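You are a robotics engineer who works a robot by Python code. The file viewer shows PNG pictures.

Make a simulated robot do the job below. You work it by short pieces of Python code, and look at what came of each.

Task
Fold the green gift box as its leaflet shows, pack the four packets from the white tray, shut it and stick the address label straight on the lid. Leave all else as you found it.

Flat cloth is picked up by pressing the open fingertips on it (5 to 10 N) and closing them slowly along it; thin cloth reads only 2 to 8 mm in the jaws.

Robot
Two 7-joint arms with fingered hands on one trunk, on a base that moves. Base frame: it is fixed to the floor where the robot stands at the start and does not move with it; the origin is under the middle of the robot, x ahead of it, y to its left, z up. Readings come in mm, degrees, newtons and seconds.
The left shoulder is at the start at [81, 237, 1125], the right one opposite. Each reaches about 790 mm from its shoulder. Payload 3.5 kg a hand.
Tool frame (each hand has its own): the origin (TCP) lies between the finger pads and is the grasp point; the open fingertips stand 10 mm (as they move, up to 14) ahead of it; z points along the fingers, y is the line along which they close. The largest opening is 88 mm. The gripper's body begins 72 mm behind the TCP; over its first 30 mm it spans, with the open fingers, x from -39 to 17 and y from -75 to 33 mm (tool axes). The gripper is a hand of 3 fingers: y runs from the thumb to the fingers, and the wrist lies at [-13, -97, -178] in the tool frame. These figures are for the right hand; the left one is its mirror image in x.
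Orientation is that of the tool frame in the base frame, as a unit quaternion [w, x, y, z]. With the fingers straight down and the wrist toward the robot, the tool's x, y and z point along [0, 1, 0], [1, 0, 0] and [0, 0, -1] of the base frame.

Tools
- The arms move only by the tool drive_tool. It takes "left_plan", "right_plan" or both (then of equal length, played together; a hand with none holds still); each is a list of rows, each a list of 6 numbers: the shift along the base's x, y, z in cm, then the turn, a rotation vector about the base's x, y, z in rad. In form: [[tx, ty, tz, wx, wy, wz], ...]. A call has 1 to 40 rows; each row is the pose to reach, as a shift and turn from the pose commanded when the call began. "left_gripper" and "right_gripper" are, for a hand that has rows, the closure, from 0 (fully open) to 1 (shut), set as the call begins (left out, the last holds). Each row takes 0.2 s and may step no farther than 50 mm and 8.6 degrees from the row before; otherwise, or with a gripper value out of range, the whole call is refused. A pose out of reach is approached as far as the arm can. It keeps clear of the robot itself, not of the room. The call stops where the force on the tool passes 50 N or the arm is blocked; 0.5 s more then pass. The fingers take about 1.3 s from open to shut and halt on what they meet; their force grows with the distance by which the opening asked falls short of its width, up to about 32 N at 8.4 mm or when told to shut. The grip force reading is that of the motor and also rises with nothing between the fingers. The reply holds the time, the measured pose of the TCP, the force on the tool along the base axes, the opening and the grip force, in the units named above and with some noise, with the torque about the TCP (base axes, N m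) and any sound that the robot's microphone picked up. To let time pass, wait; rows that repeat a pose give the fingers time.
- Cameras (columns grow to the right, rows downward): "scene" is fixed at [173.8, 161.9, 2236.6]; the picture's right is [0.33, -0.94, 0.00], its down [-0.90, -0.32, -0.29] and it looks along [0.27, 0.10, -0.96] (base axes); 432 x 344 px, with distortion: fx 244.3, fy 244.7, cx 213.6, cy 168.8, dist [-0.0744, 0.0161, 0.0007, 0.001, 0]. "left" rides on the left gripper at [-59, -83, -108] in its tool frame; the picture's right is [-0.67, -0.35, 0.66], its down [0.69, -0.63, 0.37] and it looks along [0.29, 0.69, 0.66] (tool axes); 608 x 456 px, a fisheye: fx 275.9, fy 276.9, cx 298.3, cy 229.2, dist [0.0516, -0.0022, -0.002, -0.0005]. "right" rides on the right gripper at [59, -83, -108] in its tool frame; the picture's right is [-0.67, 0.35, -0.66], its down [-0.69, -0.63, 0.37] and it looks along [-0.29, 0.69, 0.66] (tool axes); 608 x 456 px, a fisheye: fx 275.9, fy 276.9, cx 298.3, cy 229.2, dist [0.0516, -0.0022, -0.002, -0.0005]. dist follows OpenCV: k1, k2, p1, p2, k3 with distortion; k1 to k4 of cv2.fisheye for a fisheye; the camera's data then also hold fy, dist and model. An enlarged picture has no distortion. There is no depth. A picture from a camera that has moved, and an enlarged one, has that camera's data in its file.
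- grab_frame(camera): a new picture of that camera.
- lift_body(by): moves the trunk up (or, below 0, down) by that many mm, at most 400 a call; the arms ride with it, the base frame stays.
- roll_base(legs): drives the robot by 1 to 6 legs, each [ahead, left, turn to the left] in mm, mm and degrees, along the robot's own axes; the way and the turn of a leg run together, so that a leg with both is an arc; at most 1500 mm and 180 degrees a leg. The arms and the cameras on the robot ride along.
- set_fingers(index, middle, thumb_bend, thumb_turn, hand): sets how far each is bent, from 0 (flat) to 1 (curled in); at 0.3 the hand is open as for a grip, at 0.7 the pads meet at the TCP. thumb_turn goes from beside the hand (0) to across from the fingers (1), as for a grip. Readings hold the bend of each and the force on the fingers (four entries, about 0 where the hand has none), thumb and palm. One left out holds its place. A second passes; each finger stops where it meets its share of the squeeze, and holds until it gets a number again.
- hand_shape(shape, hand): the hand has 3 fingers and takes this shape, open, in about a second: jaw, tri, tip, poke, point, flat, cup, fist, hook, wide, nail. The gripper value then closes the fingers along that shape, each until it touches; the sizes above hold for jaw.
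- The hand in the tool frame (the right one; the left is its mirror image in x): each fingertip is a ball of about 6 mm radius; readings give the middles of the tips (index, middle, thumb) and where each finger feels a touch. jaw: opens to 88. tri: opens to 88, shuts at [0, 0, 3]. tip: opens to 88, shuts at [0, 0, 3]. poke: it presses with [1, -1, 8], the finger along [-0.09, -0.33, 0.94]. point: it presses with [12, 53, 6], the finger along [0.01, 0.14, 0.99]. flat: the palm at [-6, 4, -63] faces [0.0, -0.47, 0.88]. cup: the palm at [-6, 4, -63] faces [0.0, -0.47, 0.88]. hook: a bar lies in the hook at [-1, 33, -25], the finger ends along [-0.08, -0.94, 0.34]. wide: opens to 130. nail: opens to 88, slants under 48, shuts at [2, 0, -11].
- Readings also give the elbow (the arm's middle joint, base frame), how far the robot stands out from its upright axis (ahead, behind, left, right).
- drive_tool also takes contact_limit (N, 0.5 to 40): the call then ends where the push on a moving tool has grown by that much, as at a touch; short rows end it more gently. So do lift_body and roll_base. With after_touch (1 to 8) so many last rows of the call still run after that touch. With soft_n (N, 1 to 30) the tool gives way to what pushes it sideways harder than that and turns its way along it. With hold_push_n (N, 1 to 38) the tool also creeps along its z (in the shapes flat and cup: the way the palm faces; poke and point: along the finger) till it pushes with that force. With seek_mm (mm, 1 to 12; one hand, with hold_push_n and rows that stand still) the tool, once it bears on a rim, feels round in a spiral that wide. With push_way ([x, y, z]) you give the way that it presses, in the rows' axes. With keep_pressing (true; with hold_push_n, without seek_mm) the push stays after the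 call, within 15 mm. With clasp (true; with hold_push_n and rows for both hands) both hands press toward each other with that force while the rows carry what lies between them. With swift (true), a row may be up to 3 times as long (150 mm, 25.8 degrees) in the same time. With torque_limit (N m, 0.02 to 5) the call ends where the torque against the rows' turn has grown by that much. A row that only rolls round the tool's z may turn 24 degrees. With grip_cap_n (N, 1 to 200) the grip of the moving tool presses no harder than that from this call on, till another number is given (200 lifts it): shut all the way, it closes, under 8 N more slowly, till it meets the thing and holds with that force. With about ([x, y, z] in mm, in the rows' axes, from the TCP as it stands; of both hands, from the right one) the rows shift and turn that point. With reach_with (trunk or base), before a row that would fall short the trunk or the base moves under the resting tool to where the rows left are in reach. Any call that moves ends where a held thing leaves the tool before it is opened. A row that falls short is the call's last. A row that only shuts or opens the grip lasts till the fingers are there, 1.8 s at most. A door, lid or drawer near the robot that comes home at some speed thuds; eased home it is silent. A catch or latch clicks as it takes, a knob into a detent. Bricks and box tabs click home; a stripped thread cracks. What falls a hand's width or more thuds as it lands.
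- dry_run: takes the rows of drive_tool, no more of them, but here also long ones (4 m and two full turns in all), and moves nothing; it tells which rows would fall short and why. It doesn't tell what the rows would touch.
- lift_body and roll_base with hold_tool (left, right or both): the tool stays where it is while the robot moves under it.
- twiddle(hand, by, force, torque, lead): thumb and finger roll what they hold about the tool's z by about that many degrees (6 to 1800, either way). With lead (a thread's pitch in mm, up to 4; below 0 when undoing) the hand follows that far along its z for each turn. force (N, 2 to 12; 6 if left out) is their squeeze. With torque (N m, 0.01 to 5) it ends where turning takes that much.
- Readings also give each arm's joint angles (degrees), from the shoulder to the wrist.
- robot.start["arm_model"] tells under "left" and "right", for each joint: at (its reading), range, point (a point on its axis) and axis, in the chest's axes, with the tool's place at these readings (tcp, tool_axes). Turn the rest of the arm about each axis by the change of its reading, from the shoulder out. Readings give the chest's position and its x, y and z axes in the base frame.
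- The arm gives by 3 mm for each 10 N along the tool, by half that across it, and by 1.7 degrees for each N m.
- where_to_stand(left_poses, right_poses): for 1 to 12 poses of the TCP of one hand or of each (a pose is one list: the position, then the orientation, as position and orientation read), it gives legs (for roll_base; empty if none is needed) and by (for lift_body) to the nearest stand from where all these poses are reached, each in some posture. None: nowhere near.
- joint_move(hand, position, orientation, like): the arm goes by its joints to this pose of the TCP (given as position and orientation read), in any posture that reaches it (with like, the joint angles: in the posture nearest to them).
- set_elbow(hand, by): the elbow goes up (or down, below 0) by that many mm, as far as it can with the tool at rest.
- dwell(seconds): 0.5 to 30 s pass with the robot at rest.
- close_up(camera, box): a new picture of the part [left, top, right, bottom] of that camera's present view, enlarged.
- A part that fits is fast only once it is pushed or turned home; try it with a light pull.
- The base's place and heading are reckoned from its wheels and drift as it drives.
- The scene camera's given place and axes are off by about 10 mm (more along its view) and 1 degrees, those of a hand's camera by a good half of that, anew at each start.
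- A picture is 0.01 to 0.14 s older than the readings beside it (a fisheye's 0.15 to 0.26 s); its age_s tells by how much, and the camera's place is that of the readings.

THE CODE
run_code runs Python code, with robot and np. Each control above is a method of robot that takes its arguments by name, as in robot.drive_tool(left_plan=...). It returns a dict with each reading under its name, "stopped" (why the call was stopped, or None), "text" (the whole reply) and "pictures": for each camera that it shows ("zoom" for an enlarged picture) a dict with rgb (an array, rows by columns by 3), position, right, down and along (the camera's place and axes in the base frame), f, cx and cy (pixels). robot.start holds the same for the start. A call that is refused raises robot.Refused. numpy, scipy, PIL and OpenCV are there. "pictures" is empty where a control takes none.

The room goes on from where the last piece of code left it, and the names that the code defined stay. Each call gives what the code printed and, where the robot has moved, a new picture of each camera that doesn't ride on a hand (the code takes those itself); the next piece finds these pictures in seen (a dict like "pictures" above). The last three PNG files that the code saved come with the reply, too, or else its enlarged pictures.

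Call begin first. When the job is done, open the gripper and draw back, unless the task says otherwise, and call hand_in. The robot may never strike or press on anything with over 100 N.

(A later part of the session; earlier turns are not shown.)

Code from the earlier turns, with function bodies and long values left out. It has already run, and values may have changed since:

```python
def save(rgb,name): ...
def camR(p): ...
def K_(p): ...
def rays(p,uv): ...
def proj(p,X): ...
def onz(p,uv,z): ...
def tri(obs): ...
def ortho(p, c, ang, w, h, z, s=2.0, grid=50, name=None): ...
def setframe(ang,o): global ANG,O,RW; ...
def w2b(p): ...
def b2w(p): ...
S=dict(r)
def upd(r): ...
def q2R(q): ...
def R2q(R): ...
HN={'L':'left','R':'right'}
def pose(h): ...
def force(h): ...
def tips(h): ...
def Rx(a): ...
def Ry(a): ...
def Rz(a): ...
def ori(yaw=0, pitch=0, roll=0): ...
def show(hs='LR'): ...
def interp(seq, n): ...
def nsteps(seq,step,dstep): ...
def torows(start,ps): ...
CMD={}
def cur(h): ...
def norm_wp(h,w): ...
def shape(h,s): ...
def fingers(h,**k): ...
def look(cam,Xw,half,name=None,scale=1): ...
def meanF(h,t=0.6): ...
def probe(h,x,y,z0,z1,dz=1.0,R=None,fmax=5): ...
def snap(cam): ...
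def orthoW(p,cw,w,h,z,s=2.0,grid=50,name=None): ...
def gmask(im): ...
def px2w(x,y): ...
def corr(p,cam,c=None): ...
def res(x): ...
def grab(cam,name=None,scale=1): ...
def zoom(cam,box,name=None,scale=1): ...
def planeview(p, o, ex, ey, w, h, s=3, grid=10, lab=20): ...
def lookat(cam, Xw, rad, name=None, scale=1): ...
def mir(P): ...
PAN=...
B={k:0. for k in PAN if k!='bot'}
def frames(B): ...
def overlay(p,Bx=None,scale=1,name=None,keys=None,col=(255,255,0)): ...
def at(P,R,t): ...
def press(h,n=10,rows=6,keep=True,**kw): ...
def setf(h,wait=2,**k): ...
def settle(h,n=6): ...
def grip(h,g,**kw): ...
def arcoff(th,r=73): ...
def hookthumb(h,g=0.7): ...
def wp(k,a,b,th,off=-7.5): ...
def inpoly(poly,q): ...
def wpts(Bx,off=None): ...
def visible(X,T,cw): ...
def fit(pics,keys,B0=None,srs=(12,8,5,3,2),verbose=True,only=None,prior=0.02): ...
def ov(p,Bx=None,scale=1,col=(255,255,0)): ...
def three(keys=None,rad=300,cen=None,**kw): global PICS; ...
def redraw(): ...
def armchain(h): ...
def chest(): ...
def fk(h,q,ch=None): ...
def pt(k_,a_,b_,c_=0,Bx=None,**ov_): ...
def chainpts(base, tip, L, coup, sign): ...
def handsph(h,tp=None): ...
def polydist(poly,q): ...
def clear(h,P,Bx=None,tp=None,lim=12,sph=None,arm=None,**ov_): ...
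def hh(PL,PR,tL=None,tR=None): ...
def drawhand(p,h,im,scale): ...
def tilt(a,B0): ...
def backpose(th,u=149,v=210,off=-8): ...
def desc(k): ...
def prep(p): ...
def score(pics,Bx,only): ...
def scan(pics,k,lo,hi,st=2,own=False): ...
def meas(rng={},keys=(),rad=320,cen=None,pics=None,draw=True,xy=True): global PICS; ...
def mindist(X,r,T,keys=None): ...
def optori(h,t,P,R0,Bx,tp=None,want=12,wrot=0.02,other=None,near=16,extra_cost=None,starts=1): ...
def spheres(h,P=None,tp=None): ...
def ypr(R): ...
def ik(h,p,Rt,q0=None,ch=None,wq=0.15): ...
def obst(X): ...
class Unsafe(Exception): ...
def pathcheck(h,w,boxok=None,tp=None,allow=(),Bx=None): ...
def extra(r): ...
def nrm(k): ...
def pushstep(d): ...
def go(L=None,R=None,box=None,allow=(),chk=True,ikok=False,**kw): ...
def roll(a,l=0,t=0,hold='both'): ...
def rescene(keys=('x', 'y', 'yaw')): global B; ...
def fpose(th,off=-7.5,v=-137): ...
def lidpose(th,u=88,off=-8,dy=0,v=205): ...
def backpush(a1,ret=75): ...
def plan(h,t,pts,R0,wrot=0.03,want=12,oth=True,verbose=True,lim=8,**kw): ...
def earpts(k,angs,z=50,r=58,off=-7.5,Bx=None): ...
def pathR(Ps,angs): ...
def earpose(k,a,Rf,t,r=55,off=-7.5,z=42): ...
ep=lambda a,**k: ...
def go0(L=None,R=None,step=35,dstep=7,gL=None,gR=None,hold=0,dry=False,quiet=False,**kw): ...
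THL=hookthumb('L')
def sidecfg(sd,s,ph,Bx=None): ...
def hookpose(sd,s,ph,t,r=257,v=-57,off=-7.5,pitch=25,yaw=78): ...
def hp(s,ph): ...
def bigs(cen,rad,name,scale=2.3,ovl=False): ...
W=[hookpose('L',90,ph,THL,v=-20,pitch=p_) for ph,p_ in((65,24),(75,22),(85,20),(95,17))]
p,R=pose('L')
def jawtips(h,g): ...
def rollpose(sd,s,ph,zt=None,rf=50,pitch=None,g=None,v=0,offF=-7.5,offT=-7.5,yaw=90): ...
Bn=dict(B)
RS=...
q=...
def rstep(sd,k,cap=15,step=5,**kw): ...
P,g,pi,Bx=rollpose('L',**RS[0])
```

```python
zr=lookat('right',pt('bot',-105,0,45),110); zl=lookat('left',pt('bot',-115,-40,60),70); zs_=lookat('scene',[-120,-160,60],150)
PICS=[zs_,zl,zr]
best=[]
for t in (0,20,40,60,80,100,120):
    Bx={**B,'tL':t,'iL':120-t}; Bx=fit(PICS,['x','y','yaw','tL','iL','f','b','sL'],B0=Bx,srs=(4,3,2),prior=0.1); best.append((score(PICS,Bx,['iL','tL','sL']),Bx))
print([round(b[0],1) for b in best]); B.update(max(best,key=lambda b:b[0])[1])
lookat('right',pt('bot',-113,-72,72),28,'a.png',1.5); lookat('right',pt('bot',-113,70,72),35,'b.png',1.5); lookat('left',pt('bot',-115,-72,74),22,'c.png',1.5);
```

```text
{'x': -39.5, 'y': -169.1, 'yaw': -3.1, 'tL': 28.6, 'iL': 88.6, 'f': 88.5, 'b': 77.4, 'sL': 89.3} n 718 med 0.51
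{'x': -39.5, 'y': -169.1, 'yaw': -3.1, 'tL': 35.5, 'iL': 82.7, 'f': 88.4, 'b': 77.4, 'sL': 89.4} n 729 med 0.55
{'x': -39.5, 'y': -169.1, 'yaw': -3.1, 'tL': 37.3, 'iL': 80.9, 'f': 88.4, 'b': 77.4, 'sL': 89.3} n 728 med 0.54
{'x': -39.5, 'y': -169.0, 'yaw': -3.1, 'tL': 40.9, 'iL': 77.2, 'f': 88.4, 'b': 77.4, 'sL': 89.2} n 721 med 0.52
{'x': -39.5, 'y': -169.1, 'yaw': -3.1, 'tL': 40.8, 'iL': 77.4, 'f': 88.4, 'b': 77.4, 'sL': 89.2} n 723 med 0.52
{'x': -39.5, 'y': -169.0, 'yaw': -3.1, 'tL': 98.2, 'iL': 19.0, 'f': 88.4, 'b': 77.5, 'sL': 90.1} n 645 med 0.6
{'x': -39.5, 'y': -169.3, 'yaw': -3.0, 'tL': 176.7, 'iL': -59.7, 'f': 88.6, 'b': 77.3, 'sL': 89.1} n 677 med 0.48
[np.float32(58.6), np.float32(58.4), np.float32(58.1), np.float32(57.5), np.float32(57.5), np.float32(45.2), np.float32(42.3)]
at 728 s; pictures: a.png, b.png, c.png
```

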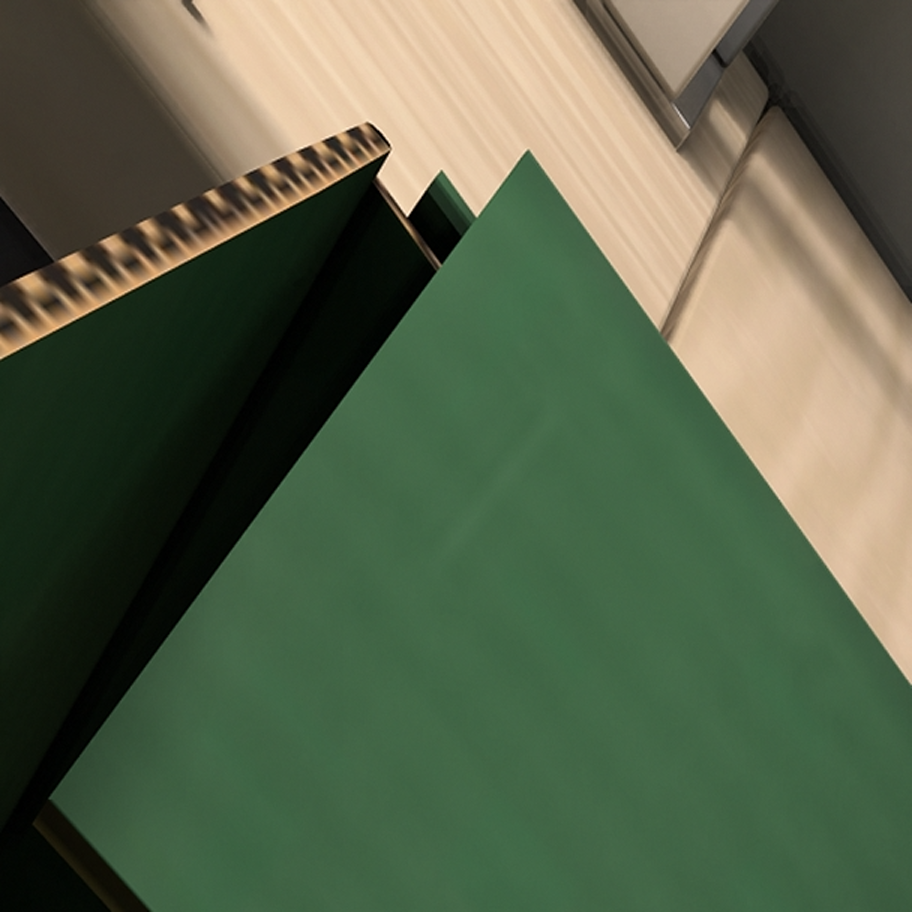

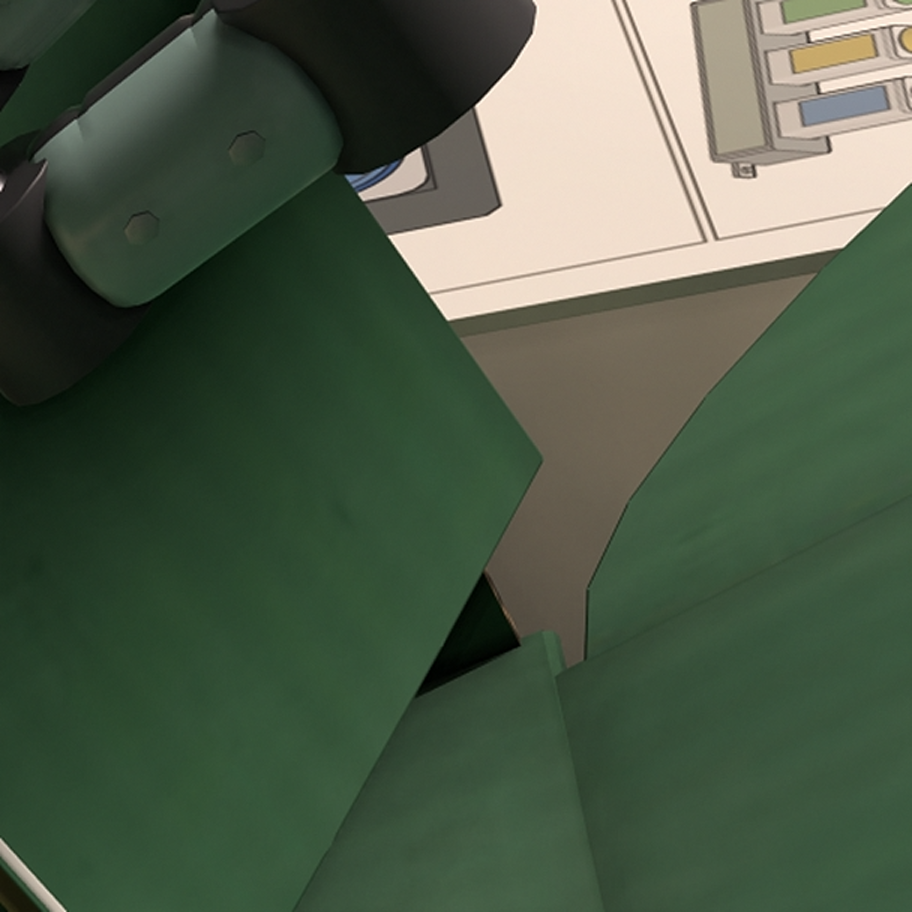

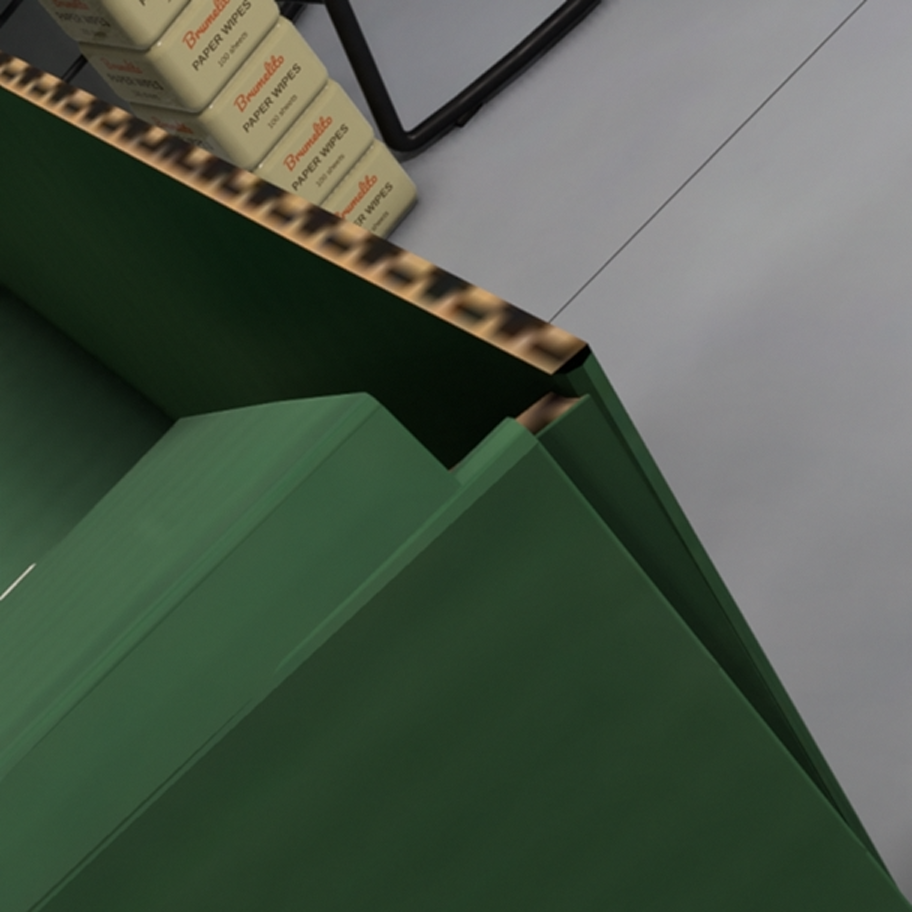

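```python
import inspect
print(B)
show()
print(RS)
print(PAN)
```

```text
{'f': 88.4656334346505, 'b': 77.39763268210655, 'eFR': 92.86802589684503, 'eFL': 96.17878665185863, 'eBR': 90.02982273875685, 'eBL': 95.10663851357126, 'lid': 9.032517219199304, 'lR': 23.749785905766064, 'lL': 1.2883835031413813, 'tuck': 0.8062886484185631, 'sR': 0.0, 'tR': 0.0, 'iR': 0.0, 'sL': 89.25016361441236, 'tL': 28.59436939448694, 'iL': 88.63261753592103, 'x': -39.51976784017802, 'y': -169.0959126502917, 'yaw': -3.0952677172760508, 'z': 0.0, 'rx': 0.0, 'ry': 0.0}
L p [-136.4 -165.    56.2] y [ 0.98 -0.05  0.2 ] z [ 0.2   0.   -0.98] F [ 0.3 -1.1 13.7] w 49.4 gf 4.8 ff [4.5, 9.5, 0.0, 0.0, 2.2, 0.0] el [-444. -374.  197.] q [ 44  44 -40  92 119 -77 -35]
R p [  18.2 -156.8   12. ] y [-0.97  0.23  0.01] z [-0.    0.01 -1.  ] F [ 0.5  1.1 20.7] w 36.5 gf 0.1 ff [7.9, 2.5, 0.0, 0.0, 9.8, 0.0] el [ 305. -379.  153.] q [ 42  29 -37  92  89 -83  -9]
[{'s': 67, 'ph': 60, 'pitch': 38, 'g': 0, 'offF': -16}, {'s': 80, 'ph': 60, 'pitch': 38, 'g': 0}, {'s': 90, 'ph': 70, 'pitch': 38, 'g': 0}, {'s': 90, 'ph': 88, 'pitch': 36, 'g': 0.1}, {'s': 90, 'ph': 100, 'zt': 44}, {'s': 90, 'ph': 115, 'zt': 42}, {'s': 90, 'ph': 130, 'zt': 40}, {'s': 90, 'ph': 145, 'zt': 36}, {'s': 90, 'ph': 160, 'zt': 32, 'rf': 48}, {'s': 90, 'ph': 170, 'zt': 29, 'rf': 47}, {'s': 90, 'ph': 180, 'zt': 28, 'rf': 47}]
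{'bot': (None, None, None, [(-117, -76.5), (117, -76.5), (117, 76.5), (-117, 76.5)]), 'f': ('bot', (0, -76.5), (-1, 0), [(-114.5, -76.5), (-114.5, -149.5), (-11, -149.5), (-7, -141), (0, -138.5), (7, -141), (11, -149.5), (114.5, -149.5), (114.5, -76.5)]), 'b': ('bot', (0, 76.5), (1, 0), [(-114.5, 76.5), (-114.5, 149.5), (114.5, 149.5), (114.5, 76.5)]), 'eFR': ('f', (114.5, 0), (0, -1), [(114.5, -80), (182, -80), (186.5, -84), (186.5, -132), (162, -144), (114.5, -147)]), 'eFL': ('f', (-114.5, 0), (0, 1), [(-114.5, -80), (-182, -80), (-186.5, -84), (-186.5, -132), (-162, -144), (-114.5, -147)]), 'eBR': ('b', (114.5, 0), (0, -1), [(114.5, 80), (182, 80), (186.5, 84), (186.5, 132), (162, 144), (114.5, 147)]), 'eBL': ('b', (-114.5, 0), (0, 1), [(-114.5, 80), (-182, 80), (-186.5, 84), (-186.5, 132), (-162, 144), (-114.5, 147)]), 'lid': ('b', (0, 149.5), (1, 0), [(-106, 149.5), (-106, 299.5), (106, 299.5), (106, 149.5)]), 'lR': ('lid', (106, 0), (0, -1), [(106, 153), (118, 154.5), (138, 166), (153, 186), (170, 216), (170, 270), (106, 293)]), 'lL': ('lid', (-106, 0), (0, 1), [(-106, 153), (-118, 154.5), (-138, 166), (-153, 186), (-170, 216), (-170, 270), (-106, 293)]), 'tuck': ('lid', (0, 299.5), (1, 0), [(-101, 299.5), (-101, 346), (-95, 360), (-81, 366), (81, 366), (95, 360), (101, 346), (101, 299.5)]), 'sR': ('bot', (117, 0), (0, -1), [(117, -78), (191.5, -78), (191.5, 78), (117, 78)]), 'tR': ('sR', (191.5, 0), (0, -1), [(191.5, -74), (197, -74), (197, 74), (191.5, 74)]), 'iR': ('tR', (197, 0), (0, -1), [(197, -74), (269, -71), (269, -54), (272, -52), (272, -29), (269, -27), (269, 27), (272, 29), (272, 52), (269, 54), (269, 71), (197, 74)]), 'sL': ('bot', (-117, 0), (0, 1), [(-117, -78), (-191.5, -78), (-191.5, 78), (-117, 78)]), 'tL': ('sL', (-191.5, 0), (0, 1), [(-191.5, -74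), (-197, -74), (-197, 74), (-191.5, 74)]), 'iL': ('tL', (-197, 0), (0, 1), [(-197, -74), (-269, -71), (-269, -54), (-272, -52), (-272, -29), (-269, -27), (-269, 27), (-272, 29), (-272, 52), (-269, 54), (-269, 71), (-197, 74)])}
at 728 s; pictures: none, as the robot has not moved
```

```python
pl=grab('left'); pr=grab('right')
save(pl,'a.png') if False else None
```

```text
at 728 s; pictures: none, as the robot has not moved
```

```python
c=pt('sL',-185,0,0)
z=lookat('right',c,110,'a.png',2); print(z['rgb'].shape, b2w(z['position']))
pl=grab('left','b.png',2); print(b2w(pl['position']))
bigs(c+[60,0,0],200,'c.png')
```

```text
(608, 608, 3) [  82.62 -234.91  121.29]
[-244.21 -217.67  146.79]
at 728 s; pictures: a.png, b.png, c.png
```

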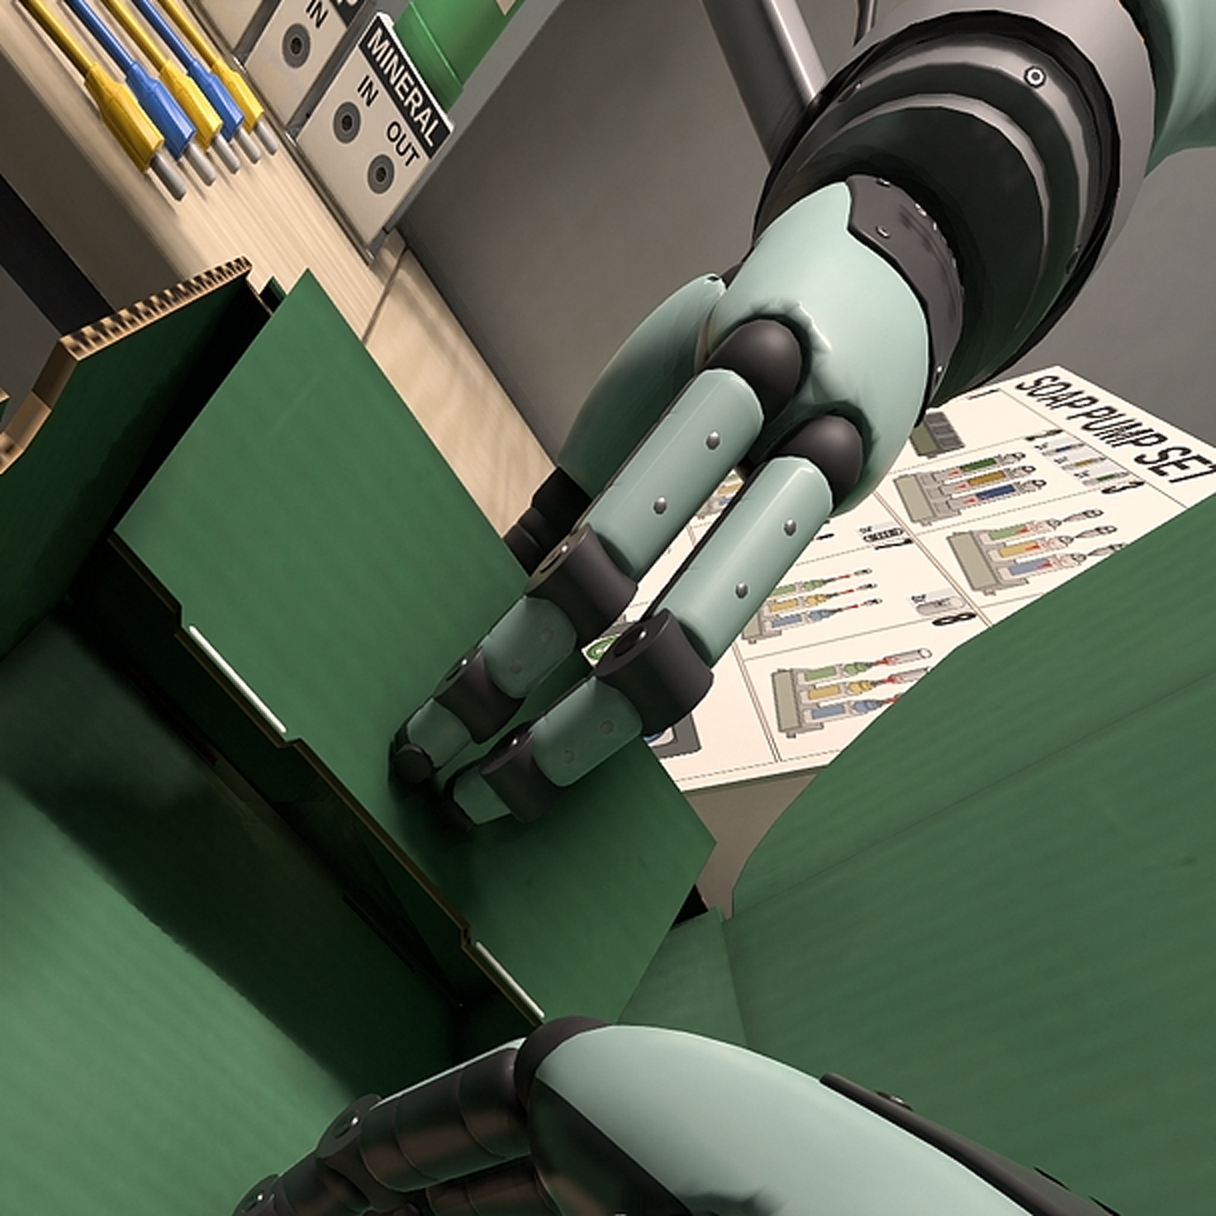

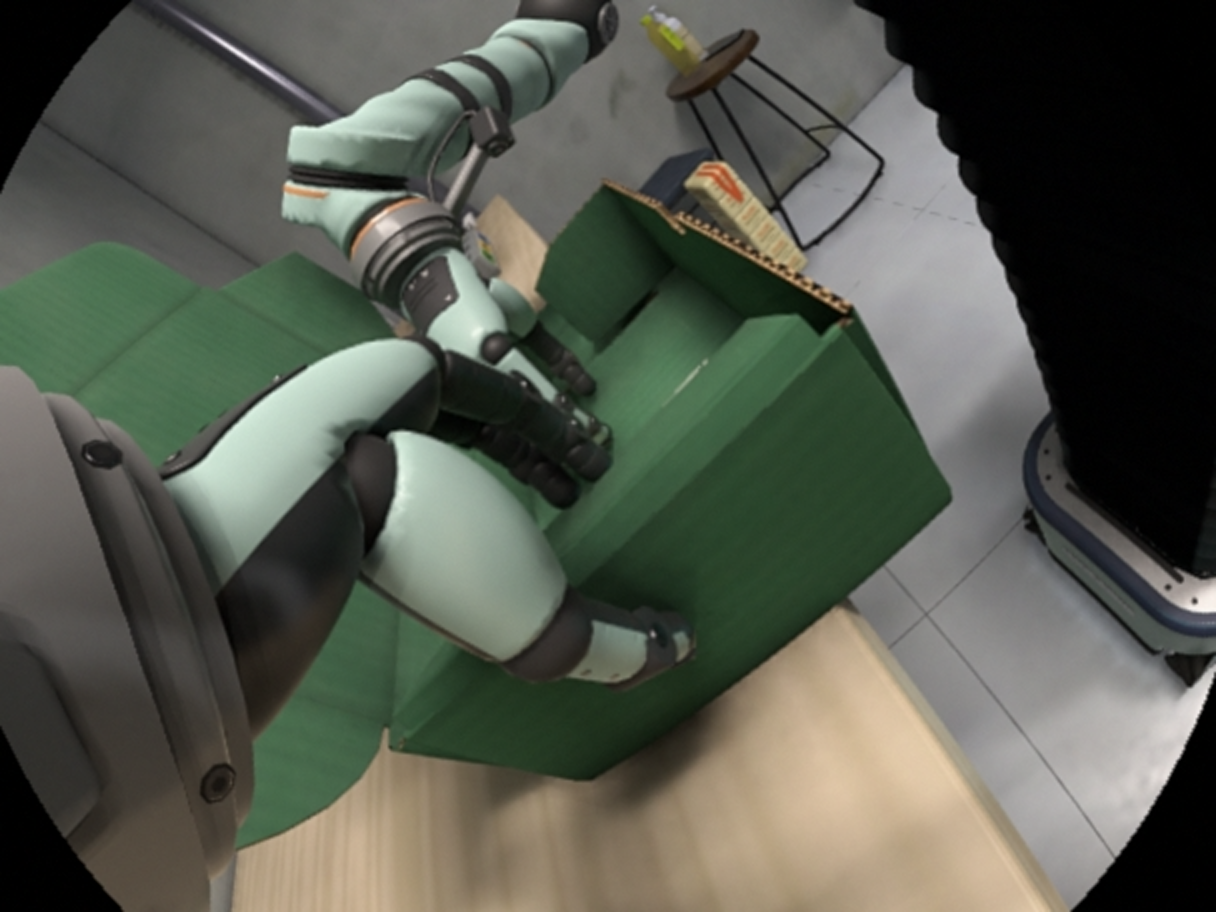

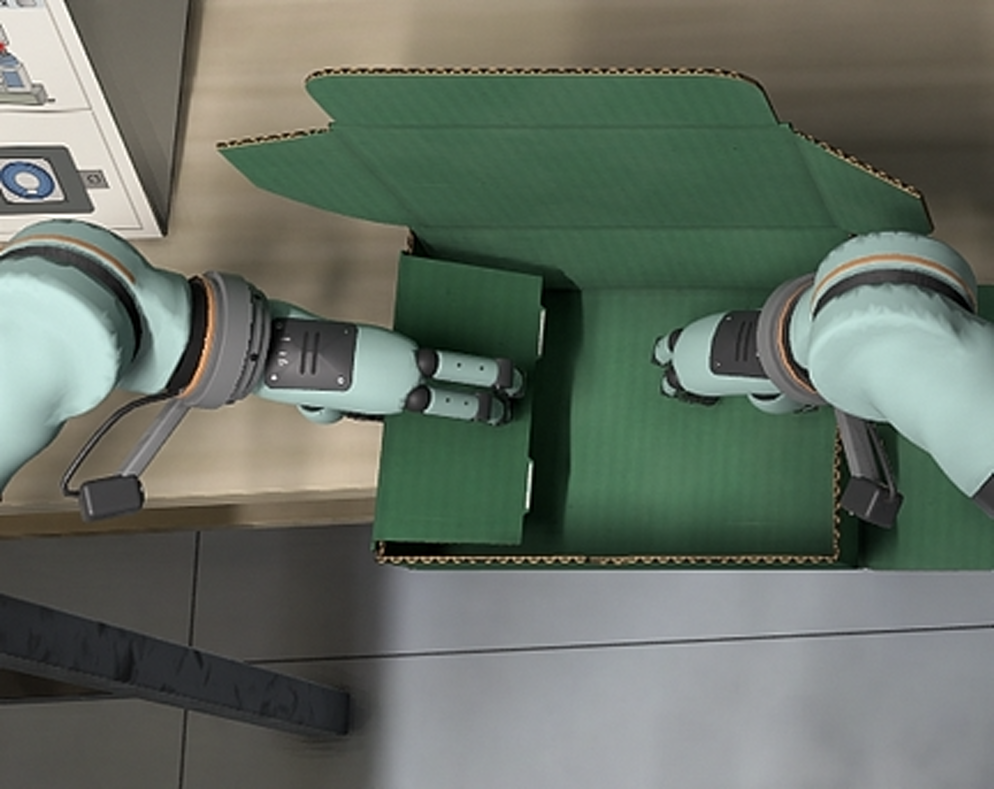

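```python
cb=pt('sL',-191,74,0); cf=pt('sL',-191,-74,0)
z=lookat('left',cb,35,'a.png',1.6); z=lookat('right',cb,35,'b.png',1.6); z=lookat('right',cf,35,'c.png',1.6)
```

```text
at 728 s; pictures: a.png, b.png, c.png
```

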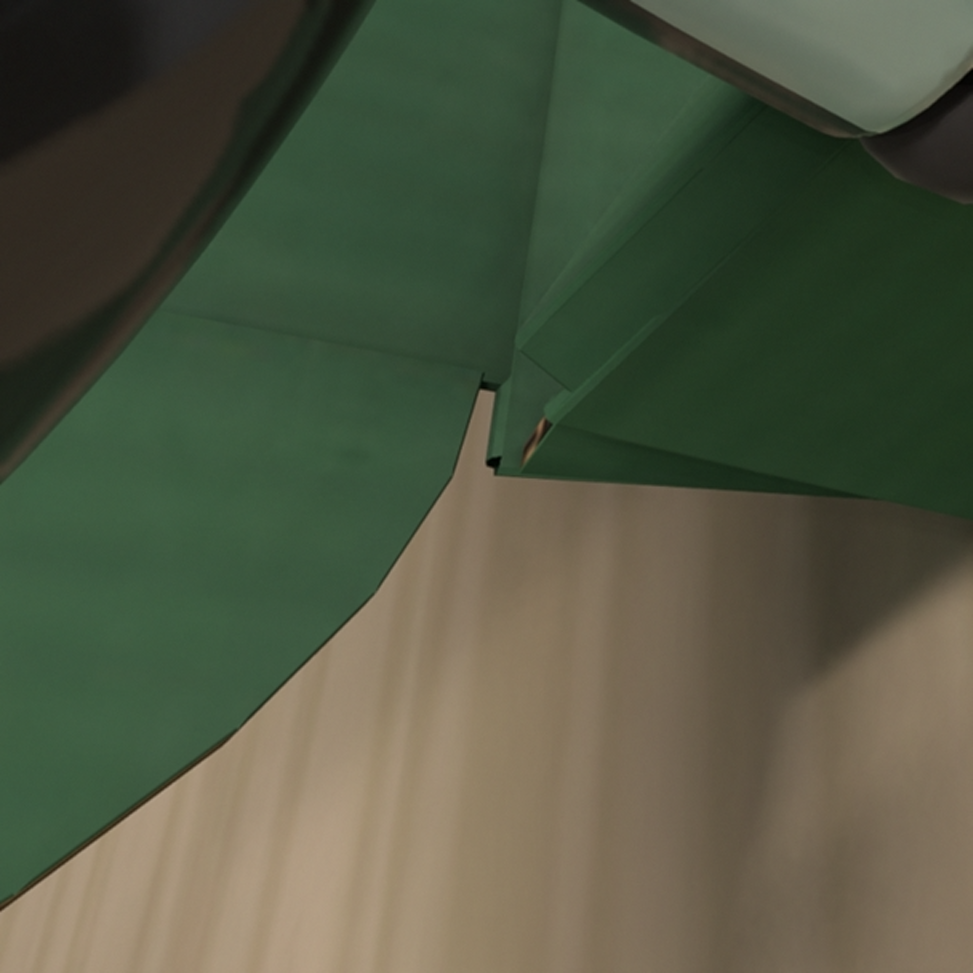

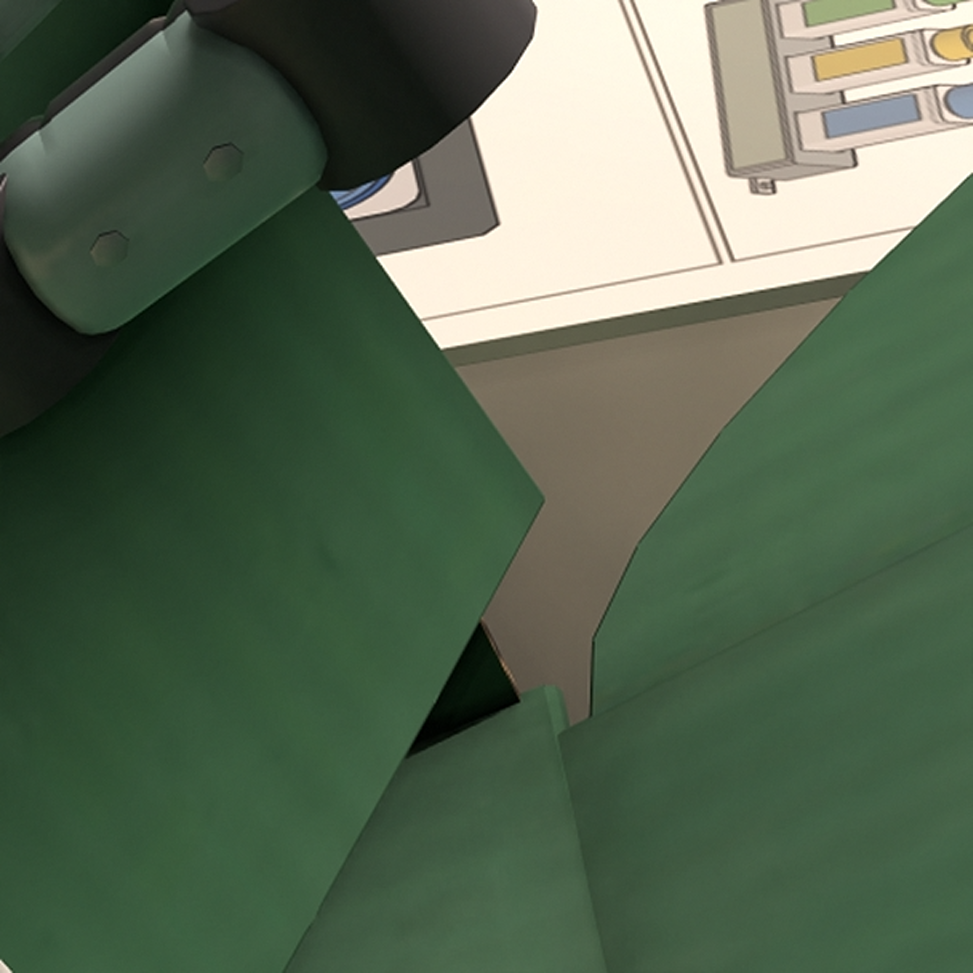

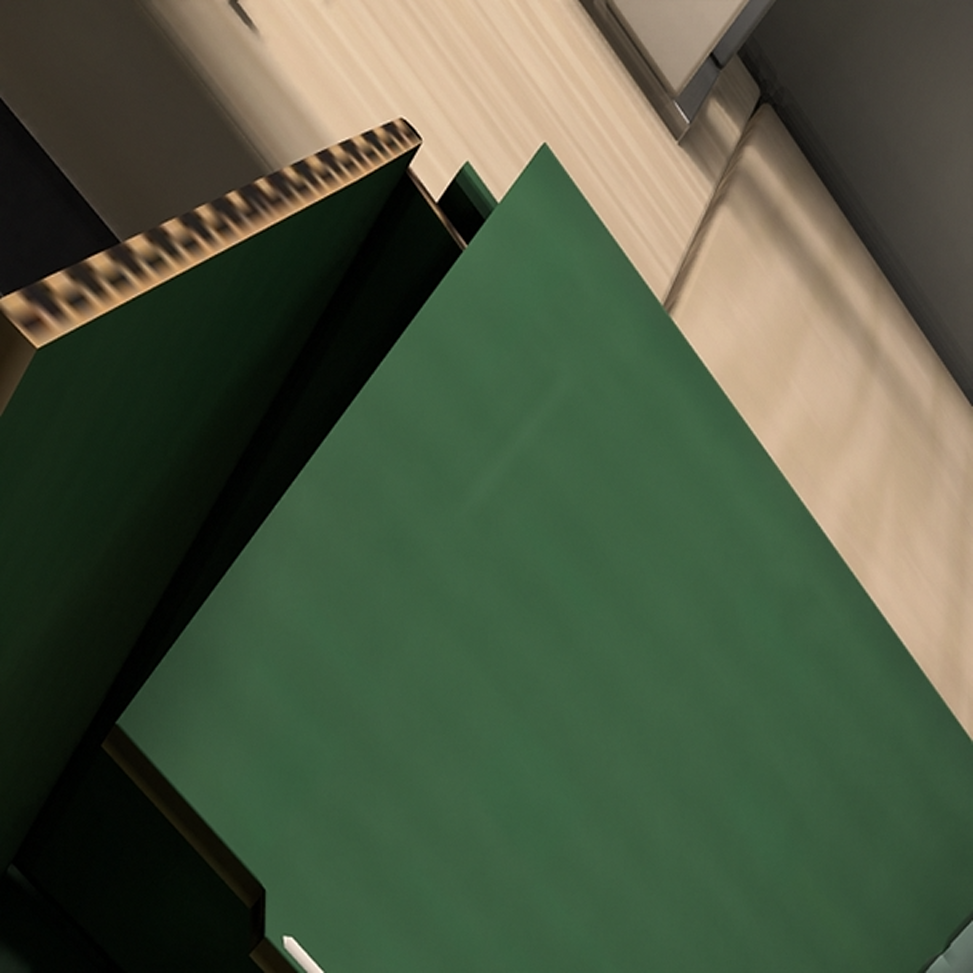

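```python
print(S['left_fingertips'])
B90={**B,'b':91}
print(clear('L',pose('L'),B90))
```

```text
[[-5.5, 32.6, 3.3], [8.8, 33.5, 2.9], [0.2, -28.6, 2.1]]
{'iL:ixT': -4, 'iL:midT': -3, 'sL:thT': -1, 'sL:th': 3, 'tL:th': 4, 'iL:th': 7, 'lL:flange': 8, 'tL:thT': 8, 'iL:ix': 9, 'eBL:thT': 10, 'eFL:thT': 11, 'iL:mid': 11}
at 728 s; pictures: none, as the robot has not moved
```

```python
def earpinch(b,roll,pitch=0,a=168,bb=118,dz=0):
    Bx={**B,'b':b}
    P=pt('eBR',a,bb,0,Bx=Bx)+[0,0,dz]
    R=Rz(B['yaw'])@Rx(b-77.4)@Rz(-B['yaw'])@ori(90+B['yaw'],pitch)
    R=Rz(B['yaw'])@Rx(roll)@Rz(-B['yaw'])@R
    return (P,R),Bx
tp=jawtips('R',0.9)
for roll in (0,10,20,30):
  for pitch in (0,15):
    for b in (77.4,90):
        P,Bx=earpinch(b,roll,pitch); q,e,er,J=ik('R',*P,None)
        print(roll,pitch,b,P[0].round(),P[1][:,2].round(2),q.round(),round(e),{k:v for k,v in clear('R',P,Bx,tp=tp,arm=J,lim=18).items() if not k.startswith('eBR')},hh(pose('L'),P))
```

```text
0 0 77.4 [  77. -142.   54.] [ 0.  0. -1.] [ 46.  36. -33.  88. 107. -93. -20.] 0 {'lR:flange': -9, 'lR:wrist': 3, 'lR:palm': 4} (123, np.str_('mid'), np.str_('mid'))
0 0 90 [  76. -152.   43.] [ 0.01  0.22 -0.98] [ 38.  37. -32. 100.  92. -84. -24.] 0 {'lR:flange': -9, 'lR:wrist': 3, 'lR:palm': 4, 'eFR:ixT': 18} (120, np.str_('mid'), np.str_('mid'))
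0 15 77.4 [  77. -142.   54.] [-0.26  0.01 -0.97] [ 38.  33. -23.  85. 114. -90. -33.] 0 {'lR:palm': 4, 'lR:flange': 11} (131, np.str_('mid'), np.str_('mid'))
0 15 90 [  76. -152.   43.] [-0.25  0.22 -0.94] [ 30.  33. -21.  96. 103. -81. -42.] 0 {'lR:palm': 4, 'lR:flange': 11, 'eFR:ix': 17, 'eFR:ixT': 17} (128, np.str_('mid'), np.str_('mid'))
10 0 77.4 [  77. -142.   54.] [ 0.01  0.17 -0.98] [ 41.  37. -32.  96.  97. -87. -23.] 0 {'lR:flange': 10} (122, np.str_('mid'), np.str_('mid'))
10 0 90 [  76. -152.   43.] [ 0.02  0.38 -0.92] [ 33.  38. -31. 107.  81. -77. -28.] 0 {'lR:flange': 10} (119, np.str_('mid'), np.str_('mid'))
10 15 77.4 [  77. -142.   54.] [-0.25  0.18 -0.95] [ 34.  33. -21.  92. 106. -84. -39.] 0 {} (130, np.str_('mid'), np.str_('mid'))
10 15 90 [  76. -152.   43.] [-0.24  0.38 -0.89] [ 26.  33. -20. 101.  96. -74. -49.] 0 {'eFR:ix': 14, 'eFR:ixT': 16} (127, np.str_('mid'), np.str_('mid'))
20 0 77.4 [  77. -142.   54.] [ 0.02  0.34 -0.94] [ 36.  38. -31. 104.  86. -80. -27.] 0 {} (121, np.str_('mid'), np.str_('mid'))
20 0 90 [  76. -152.   43.] [ 0.03  0.54 -0.84] [ 28.  38. -31. 112.  69. -69. -32.] 0 {'eFR:th': 17, 'eFR:ix': 18} (119, np.str_('mid'), np.str_('mid'))
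20 15 77.4 [  77. -142.   54.] [-0.24  0.34 -0.91] [ 29.  33. -20.  98.  99. -77. -46.] 0 {} (129, np.str_('mid'), np.str_('mid'))
20 15 90 [  76. -152.   43.] [-0.23  0.53 -0.81] [ 22.  33. -20. 106.  89. -67. -58.] 0 {'eFR:ix': 11, 'eFR:ixT': 15} (127, np.str_('mid'), np.str_('mid'))
30 0 77.4 [  77. -142.   54.] [ 0.03  0.5  -0.87] [ 31.  38. -30. 110.  74. -73. -31.] 0 {} (120, np.str_('mid'), np.str_('mid'))
30 0 90 [  76. -152.   43.] [ 0.04  0.68 -0.74] [ 23.  38. -32. 116.  57. -61. -37.] 0 {'eFR:th': 15, 'eFR:thb': 15, 'eFR:palm': 16, 'eFR:ix': 17, 'eFR:ixT': 18} (118, np.str_('mid'), np.str_('mid'))
30 15 77.4 [  77. -142.   54.] [-0.23  0.5  -0.84] [ 25.  33. -20. 103.  92. -70. -54.] 0 {} (128, np.str_('mid'), np.str_('mid'))
30 15 90 [  76. -152.   43.] [-0.22  0.67 -0.71] [ 17.  33. -20. 109.  83. -58. -68.] 0 {'eFR:ix': 9, 'eFR:ixT': 14, 'eFR:palm': 14} (127, np.str_('mid'), np.str_('mid'))
at 728 s; pictures: none, as the robot has not moved
```

```python
print(CMD.get('L'))
pL,RL=CMD['L'] if 'L' in CMD else pose('L')
go(L=(pL+[0,0,3.5],RL),hold=3,box=True,step=2)
p,R=pose('R')
go(R=(p+[0,0,8],R),box=True,step=3,hold=2,quiet=True); show()
P,_=earpinch(B['b'],15,5)
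up=(P[0]-P[1][:,2]*55,P[1])
p,R=pose('R')
go(R=[(p+[-3,-8,75],R),up],box=['bot'],step=20,hold=2); show('L')
meas({},['b','eBR','eFR','f','lid','lR'])
print(B)
```

```text
None
L p [-135.8 -164.6   57.1] y [ 0.98 -0.05  0.2 ] z [ 0.2  -0.   -0.98] F [ 0.7 -0.7  6.8] w 49.3 gf 4.5 ff [3.1, 6.5, 0.0, 0.0, 2.2, 0.1] el [-443. -374.  200.] q [ 45  44 -40  93 118 -77 -34]
L p [-135.6 -164.2   57. ] y [ 0.98 -0.05  0.2 ] z [ 0.2  -0.01 -0.98] F [-0.1 -1.4  8.1] w 49.1 gf 4.6 ff [3.0, 6.6, 0.1, 0.1, 2.5, 0.0] el [-445. -373.  200.] q [ 44  44 -40  93 118 -77 -34]
R p [  19.3 -158.3   13.7] y [-0.97  0.23  0.  ] z [-0.  0. -1.] F [ 0.4 -0.3 -1.1] w 36.8 gf 0.1 ff [0.0, 0.0, 0.0, 0.0, 0.0, 0.1] el [ 304. -379.  151.] q [ 41  29 -37  93  89 -83  -8]
R p [  80.2 -155.1  106.6] y [-1.    0.03  0.09] z [-0.07  0.26 -0.96] F [-0.2  0.2  0.5] w 35.2 gf 0.1 ff [0.0, 0.1, 0.0, 0.0, 0.0, 0.0] el [ 370. -395.  176.] q [ 39  42 -26 108  99 -86 -20]
L p [-135.6 -164.1   56.9] y [ 0.98 -0.05  0.19] z [ 0.19 -0.01 -0.98] F [ 1.  -2.3  7.2] w 49.0 gf 4.9 ff [2.9, 5.9, 0.0, 0.1, 2.4, 0.0] el [-446. -371.  204.] q [ 45  45 -42  93 119 -76 -35]
{'x': -39.4, 'y': -168.2, 'yaw': -3.1, 'b': 77.6, 'eBR': 90.1, 'eFR': 90.9, 'f': 85.5, 'lid': 9.4, 'lR': 22.6} n 1370 med 0.55
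{'f': 85.52187112851442, 'b': 77.60515225784172, 'eFR': 90.8616199688637, 'eFL': 96.17878665185863, 'eBR': 90.13806349583496, 'eBL': 95.10663851357126, 'lid': 9.35079275078062, 'lR': 22.637577312468505, 'lL': 1.2883835031413813, 'tuck': 0.8062886484185631, 'sR': 0.0, 'tR': 0.0, 'iR': 0.0, 'sL': 89.25016361441236, 'tL': 28.59436939448694, 'iL': 88.63261753592103, 'x': -39.3732096913699, 'y': -168.1802298398028, 'yaw': -3.0546196811119897, 'z': 0.0, 'rx': 0.0, 'ry': 0.0}
at 733 s; pictures: scene, a.png, b.png, c.png
```

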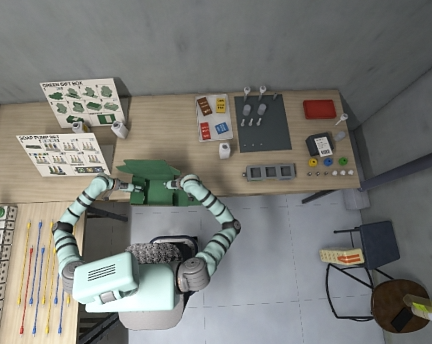

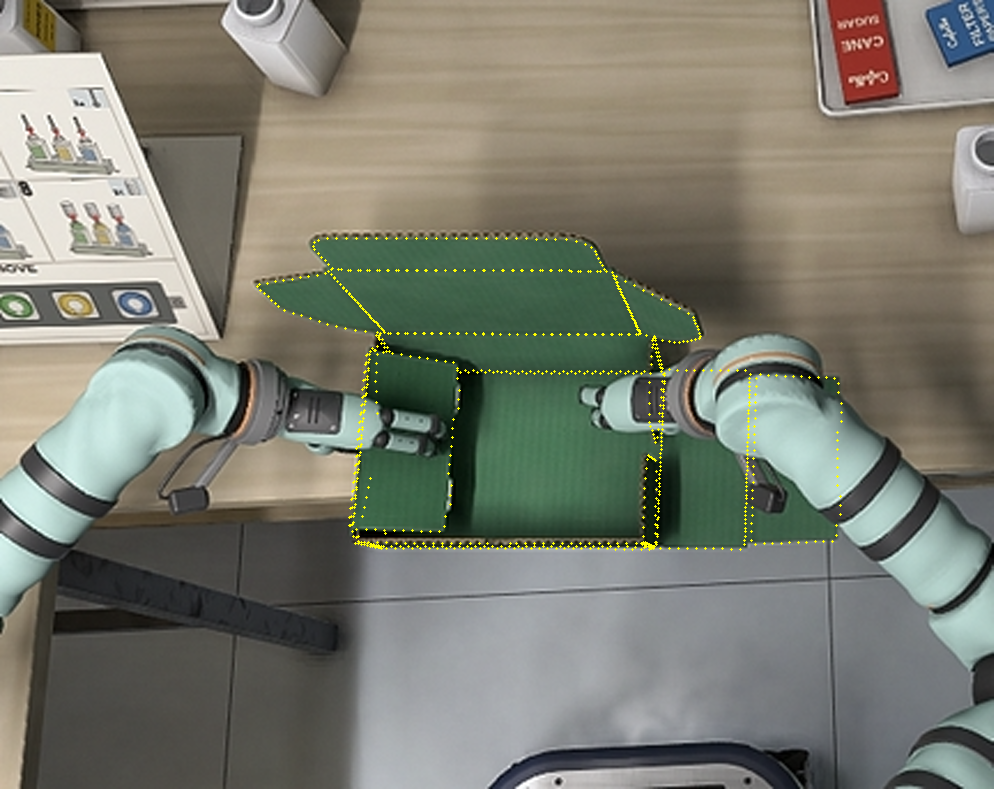

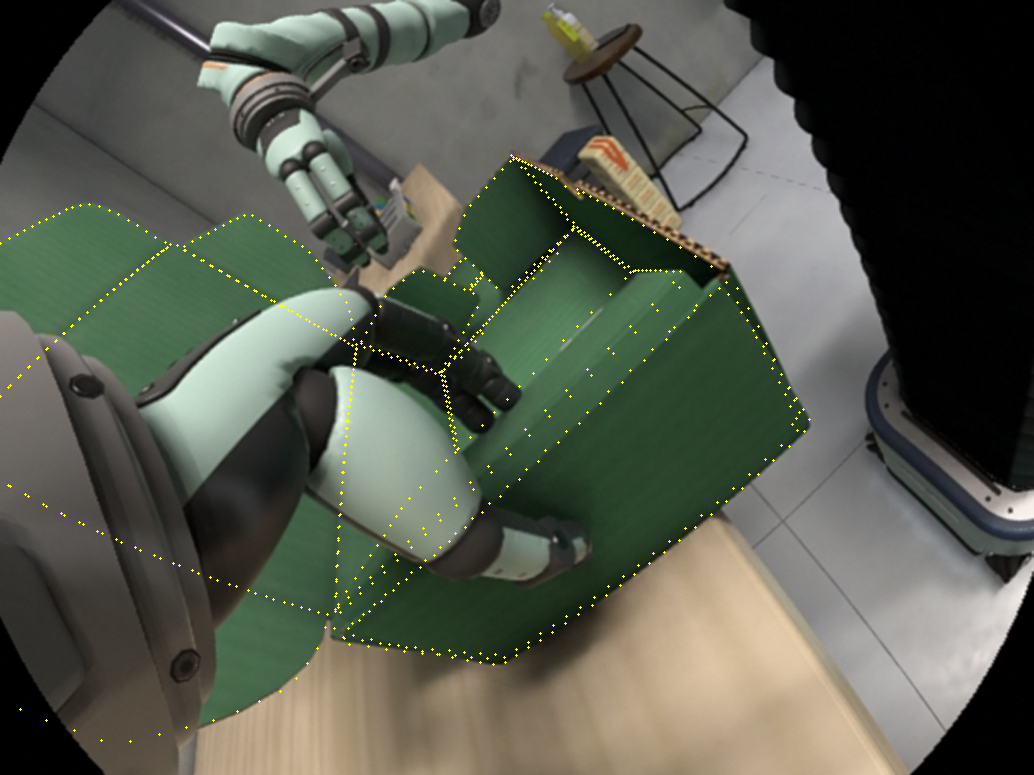

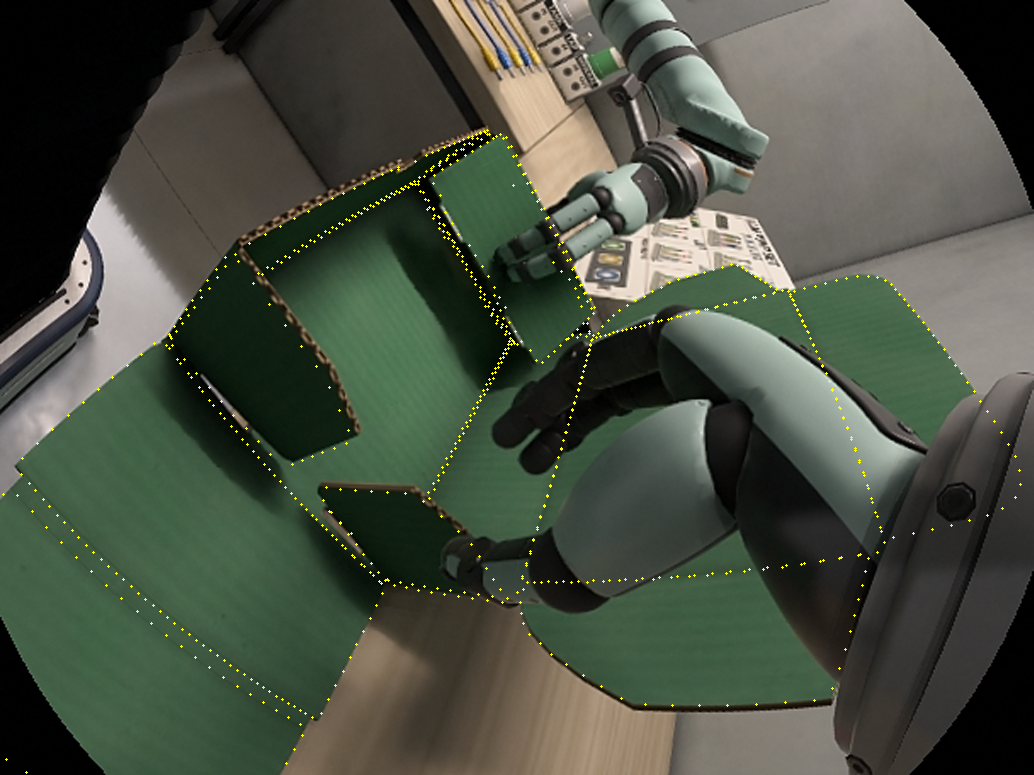

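```python
b0=B['b']
def earpinch(b,roll=15,pitch=5,a=166,bb=120):
    Bx={**B,'b':b}
    P=pt('eBR',a,bb,0,Bx=Bx)
    R=Rz(B['yaw'])@Rx(roll+b-b0)@Rz(-B['yaw'])@ori(90+B['yaw'],pitch)
    return at(P,R,[0,0,3])
go(R=earpinch(b0),box=['eBR'],step=12,hold=2,contact_limit=6)
grip('R',1.0,grip_cap_n=25); show()
for b in (81,84.5,88):
    go(R=earpinch(b),box=True,step=3,dstep=2,hold=3,quiet=True); print(b,force('R').round(1),force('L').round(1),S['left_finger forces'],S['left_fingertips'],pose('R')[0].round(1),earpinch(b)[0].round(1))
meas({'b':(76,94)},['f','lid','sL','tL','iL'])
```

```text
R p [  74.  -137.5   55.6] y [-1.    0.04  0.09] z [-0.07  0.26 -0.96] F [ 0.1  0.5 -0.2] w 35.2 gf 0.0 ff [0.0, 0.1, 0.0, 0.1, 0.0, 0.0] el [ 346. -405.  153.] q [ 36  36 -27 100  94 -83 -29]
R tips [[4.9, 1.2, 3.7], [-11.7, 3.7, 2.6], [0.2, -7.2, 2.4]] [0.7, 0.71, 0.69, 1.0] 0.0
L p [-135.4 -164.3   56.2] y [ 0.98 -0.05  0.19] z [ 0.19 -0.01 -0.98] F [ 0. -1.  8.] w 49.0 gf 5.0 ff [2.7, 5.5, 0.0, 0.1, 2.6, 0.0] el [-446. -371.  204.] q [ 45  45 -42  93 119 -76 -35]
R p [  74.9 -137.2   56. ] y [-1.    0.03  0.09] z [-0.07  0.26 -0.96] F [-0.1  0.5  0.2] w 0.0 gf 24.6 ff [16.2, 7.9, 0.1, 0.0, 23.9, 0.0] el [ 348. -406.  153.] q [ 36  36 -27 100  94 -83 -29]
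81 [-0.6  0.2 -0.7] [ 0.9 -3.   8.3] [2.7, 5.4, 0.0, 0.0, 2.3, 0.0] [[-4.5, 30.9, 2.8], [9.4, 33.0, 2.5], [0.2, -28.6, 2.1]] [  78.5 -143.7   56.7] [  76.8 -142.8   55.4]
84.5 [0.3 2.4 2. ] [ 0.4 -1.2  7.5] [2.8, 4.2, 0.0, 0.0, 2.6, 0.0] [[-4.5, 30.9, 2.8], [9.4, 33.0, 2.5], [0.2, -28.6, 2.1]] [  79.9 -146.    55.9] [  76.6 -146.    52.5]
88 [0.8 3.  6.5] [ 0.1 -0.8  7.1] [2.5, 3.4, 0.0, 0.1, 2.7, 0.0] [[-4.5, 30.9, 2.8], [9.4, 33.0, 2.5], [0.2, -28.6, 2.1]] [  79.6 -150.1   53.5] [  76.4 -149.1   49.5]
 scan b 82.0 40.5 med 33.1
{'x': -38.7, 'y': -170.9, 'yaw': -4.3, 'b': 82.2, 'f': 85.3, 'lid': 5.7, 'sL': 89.1, 'tL': 13.0, 'iL': 107.4} n 1057 med 0.74
at 743 s; pictures: scene, a.png, b.png, c.png
```

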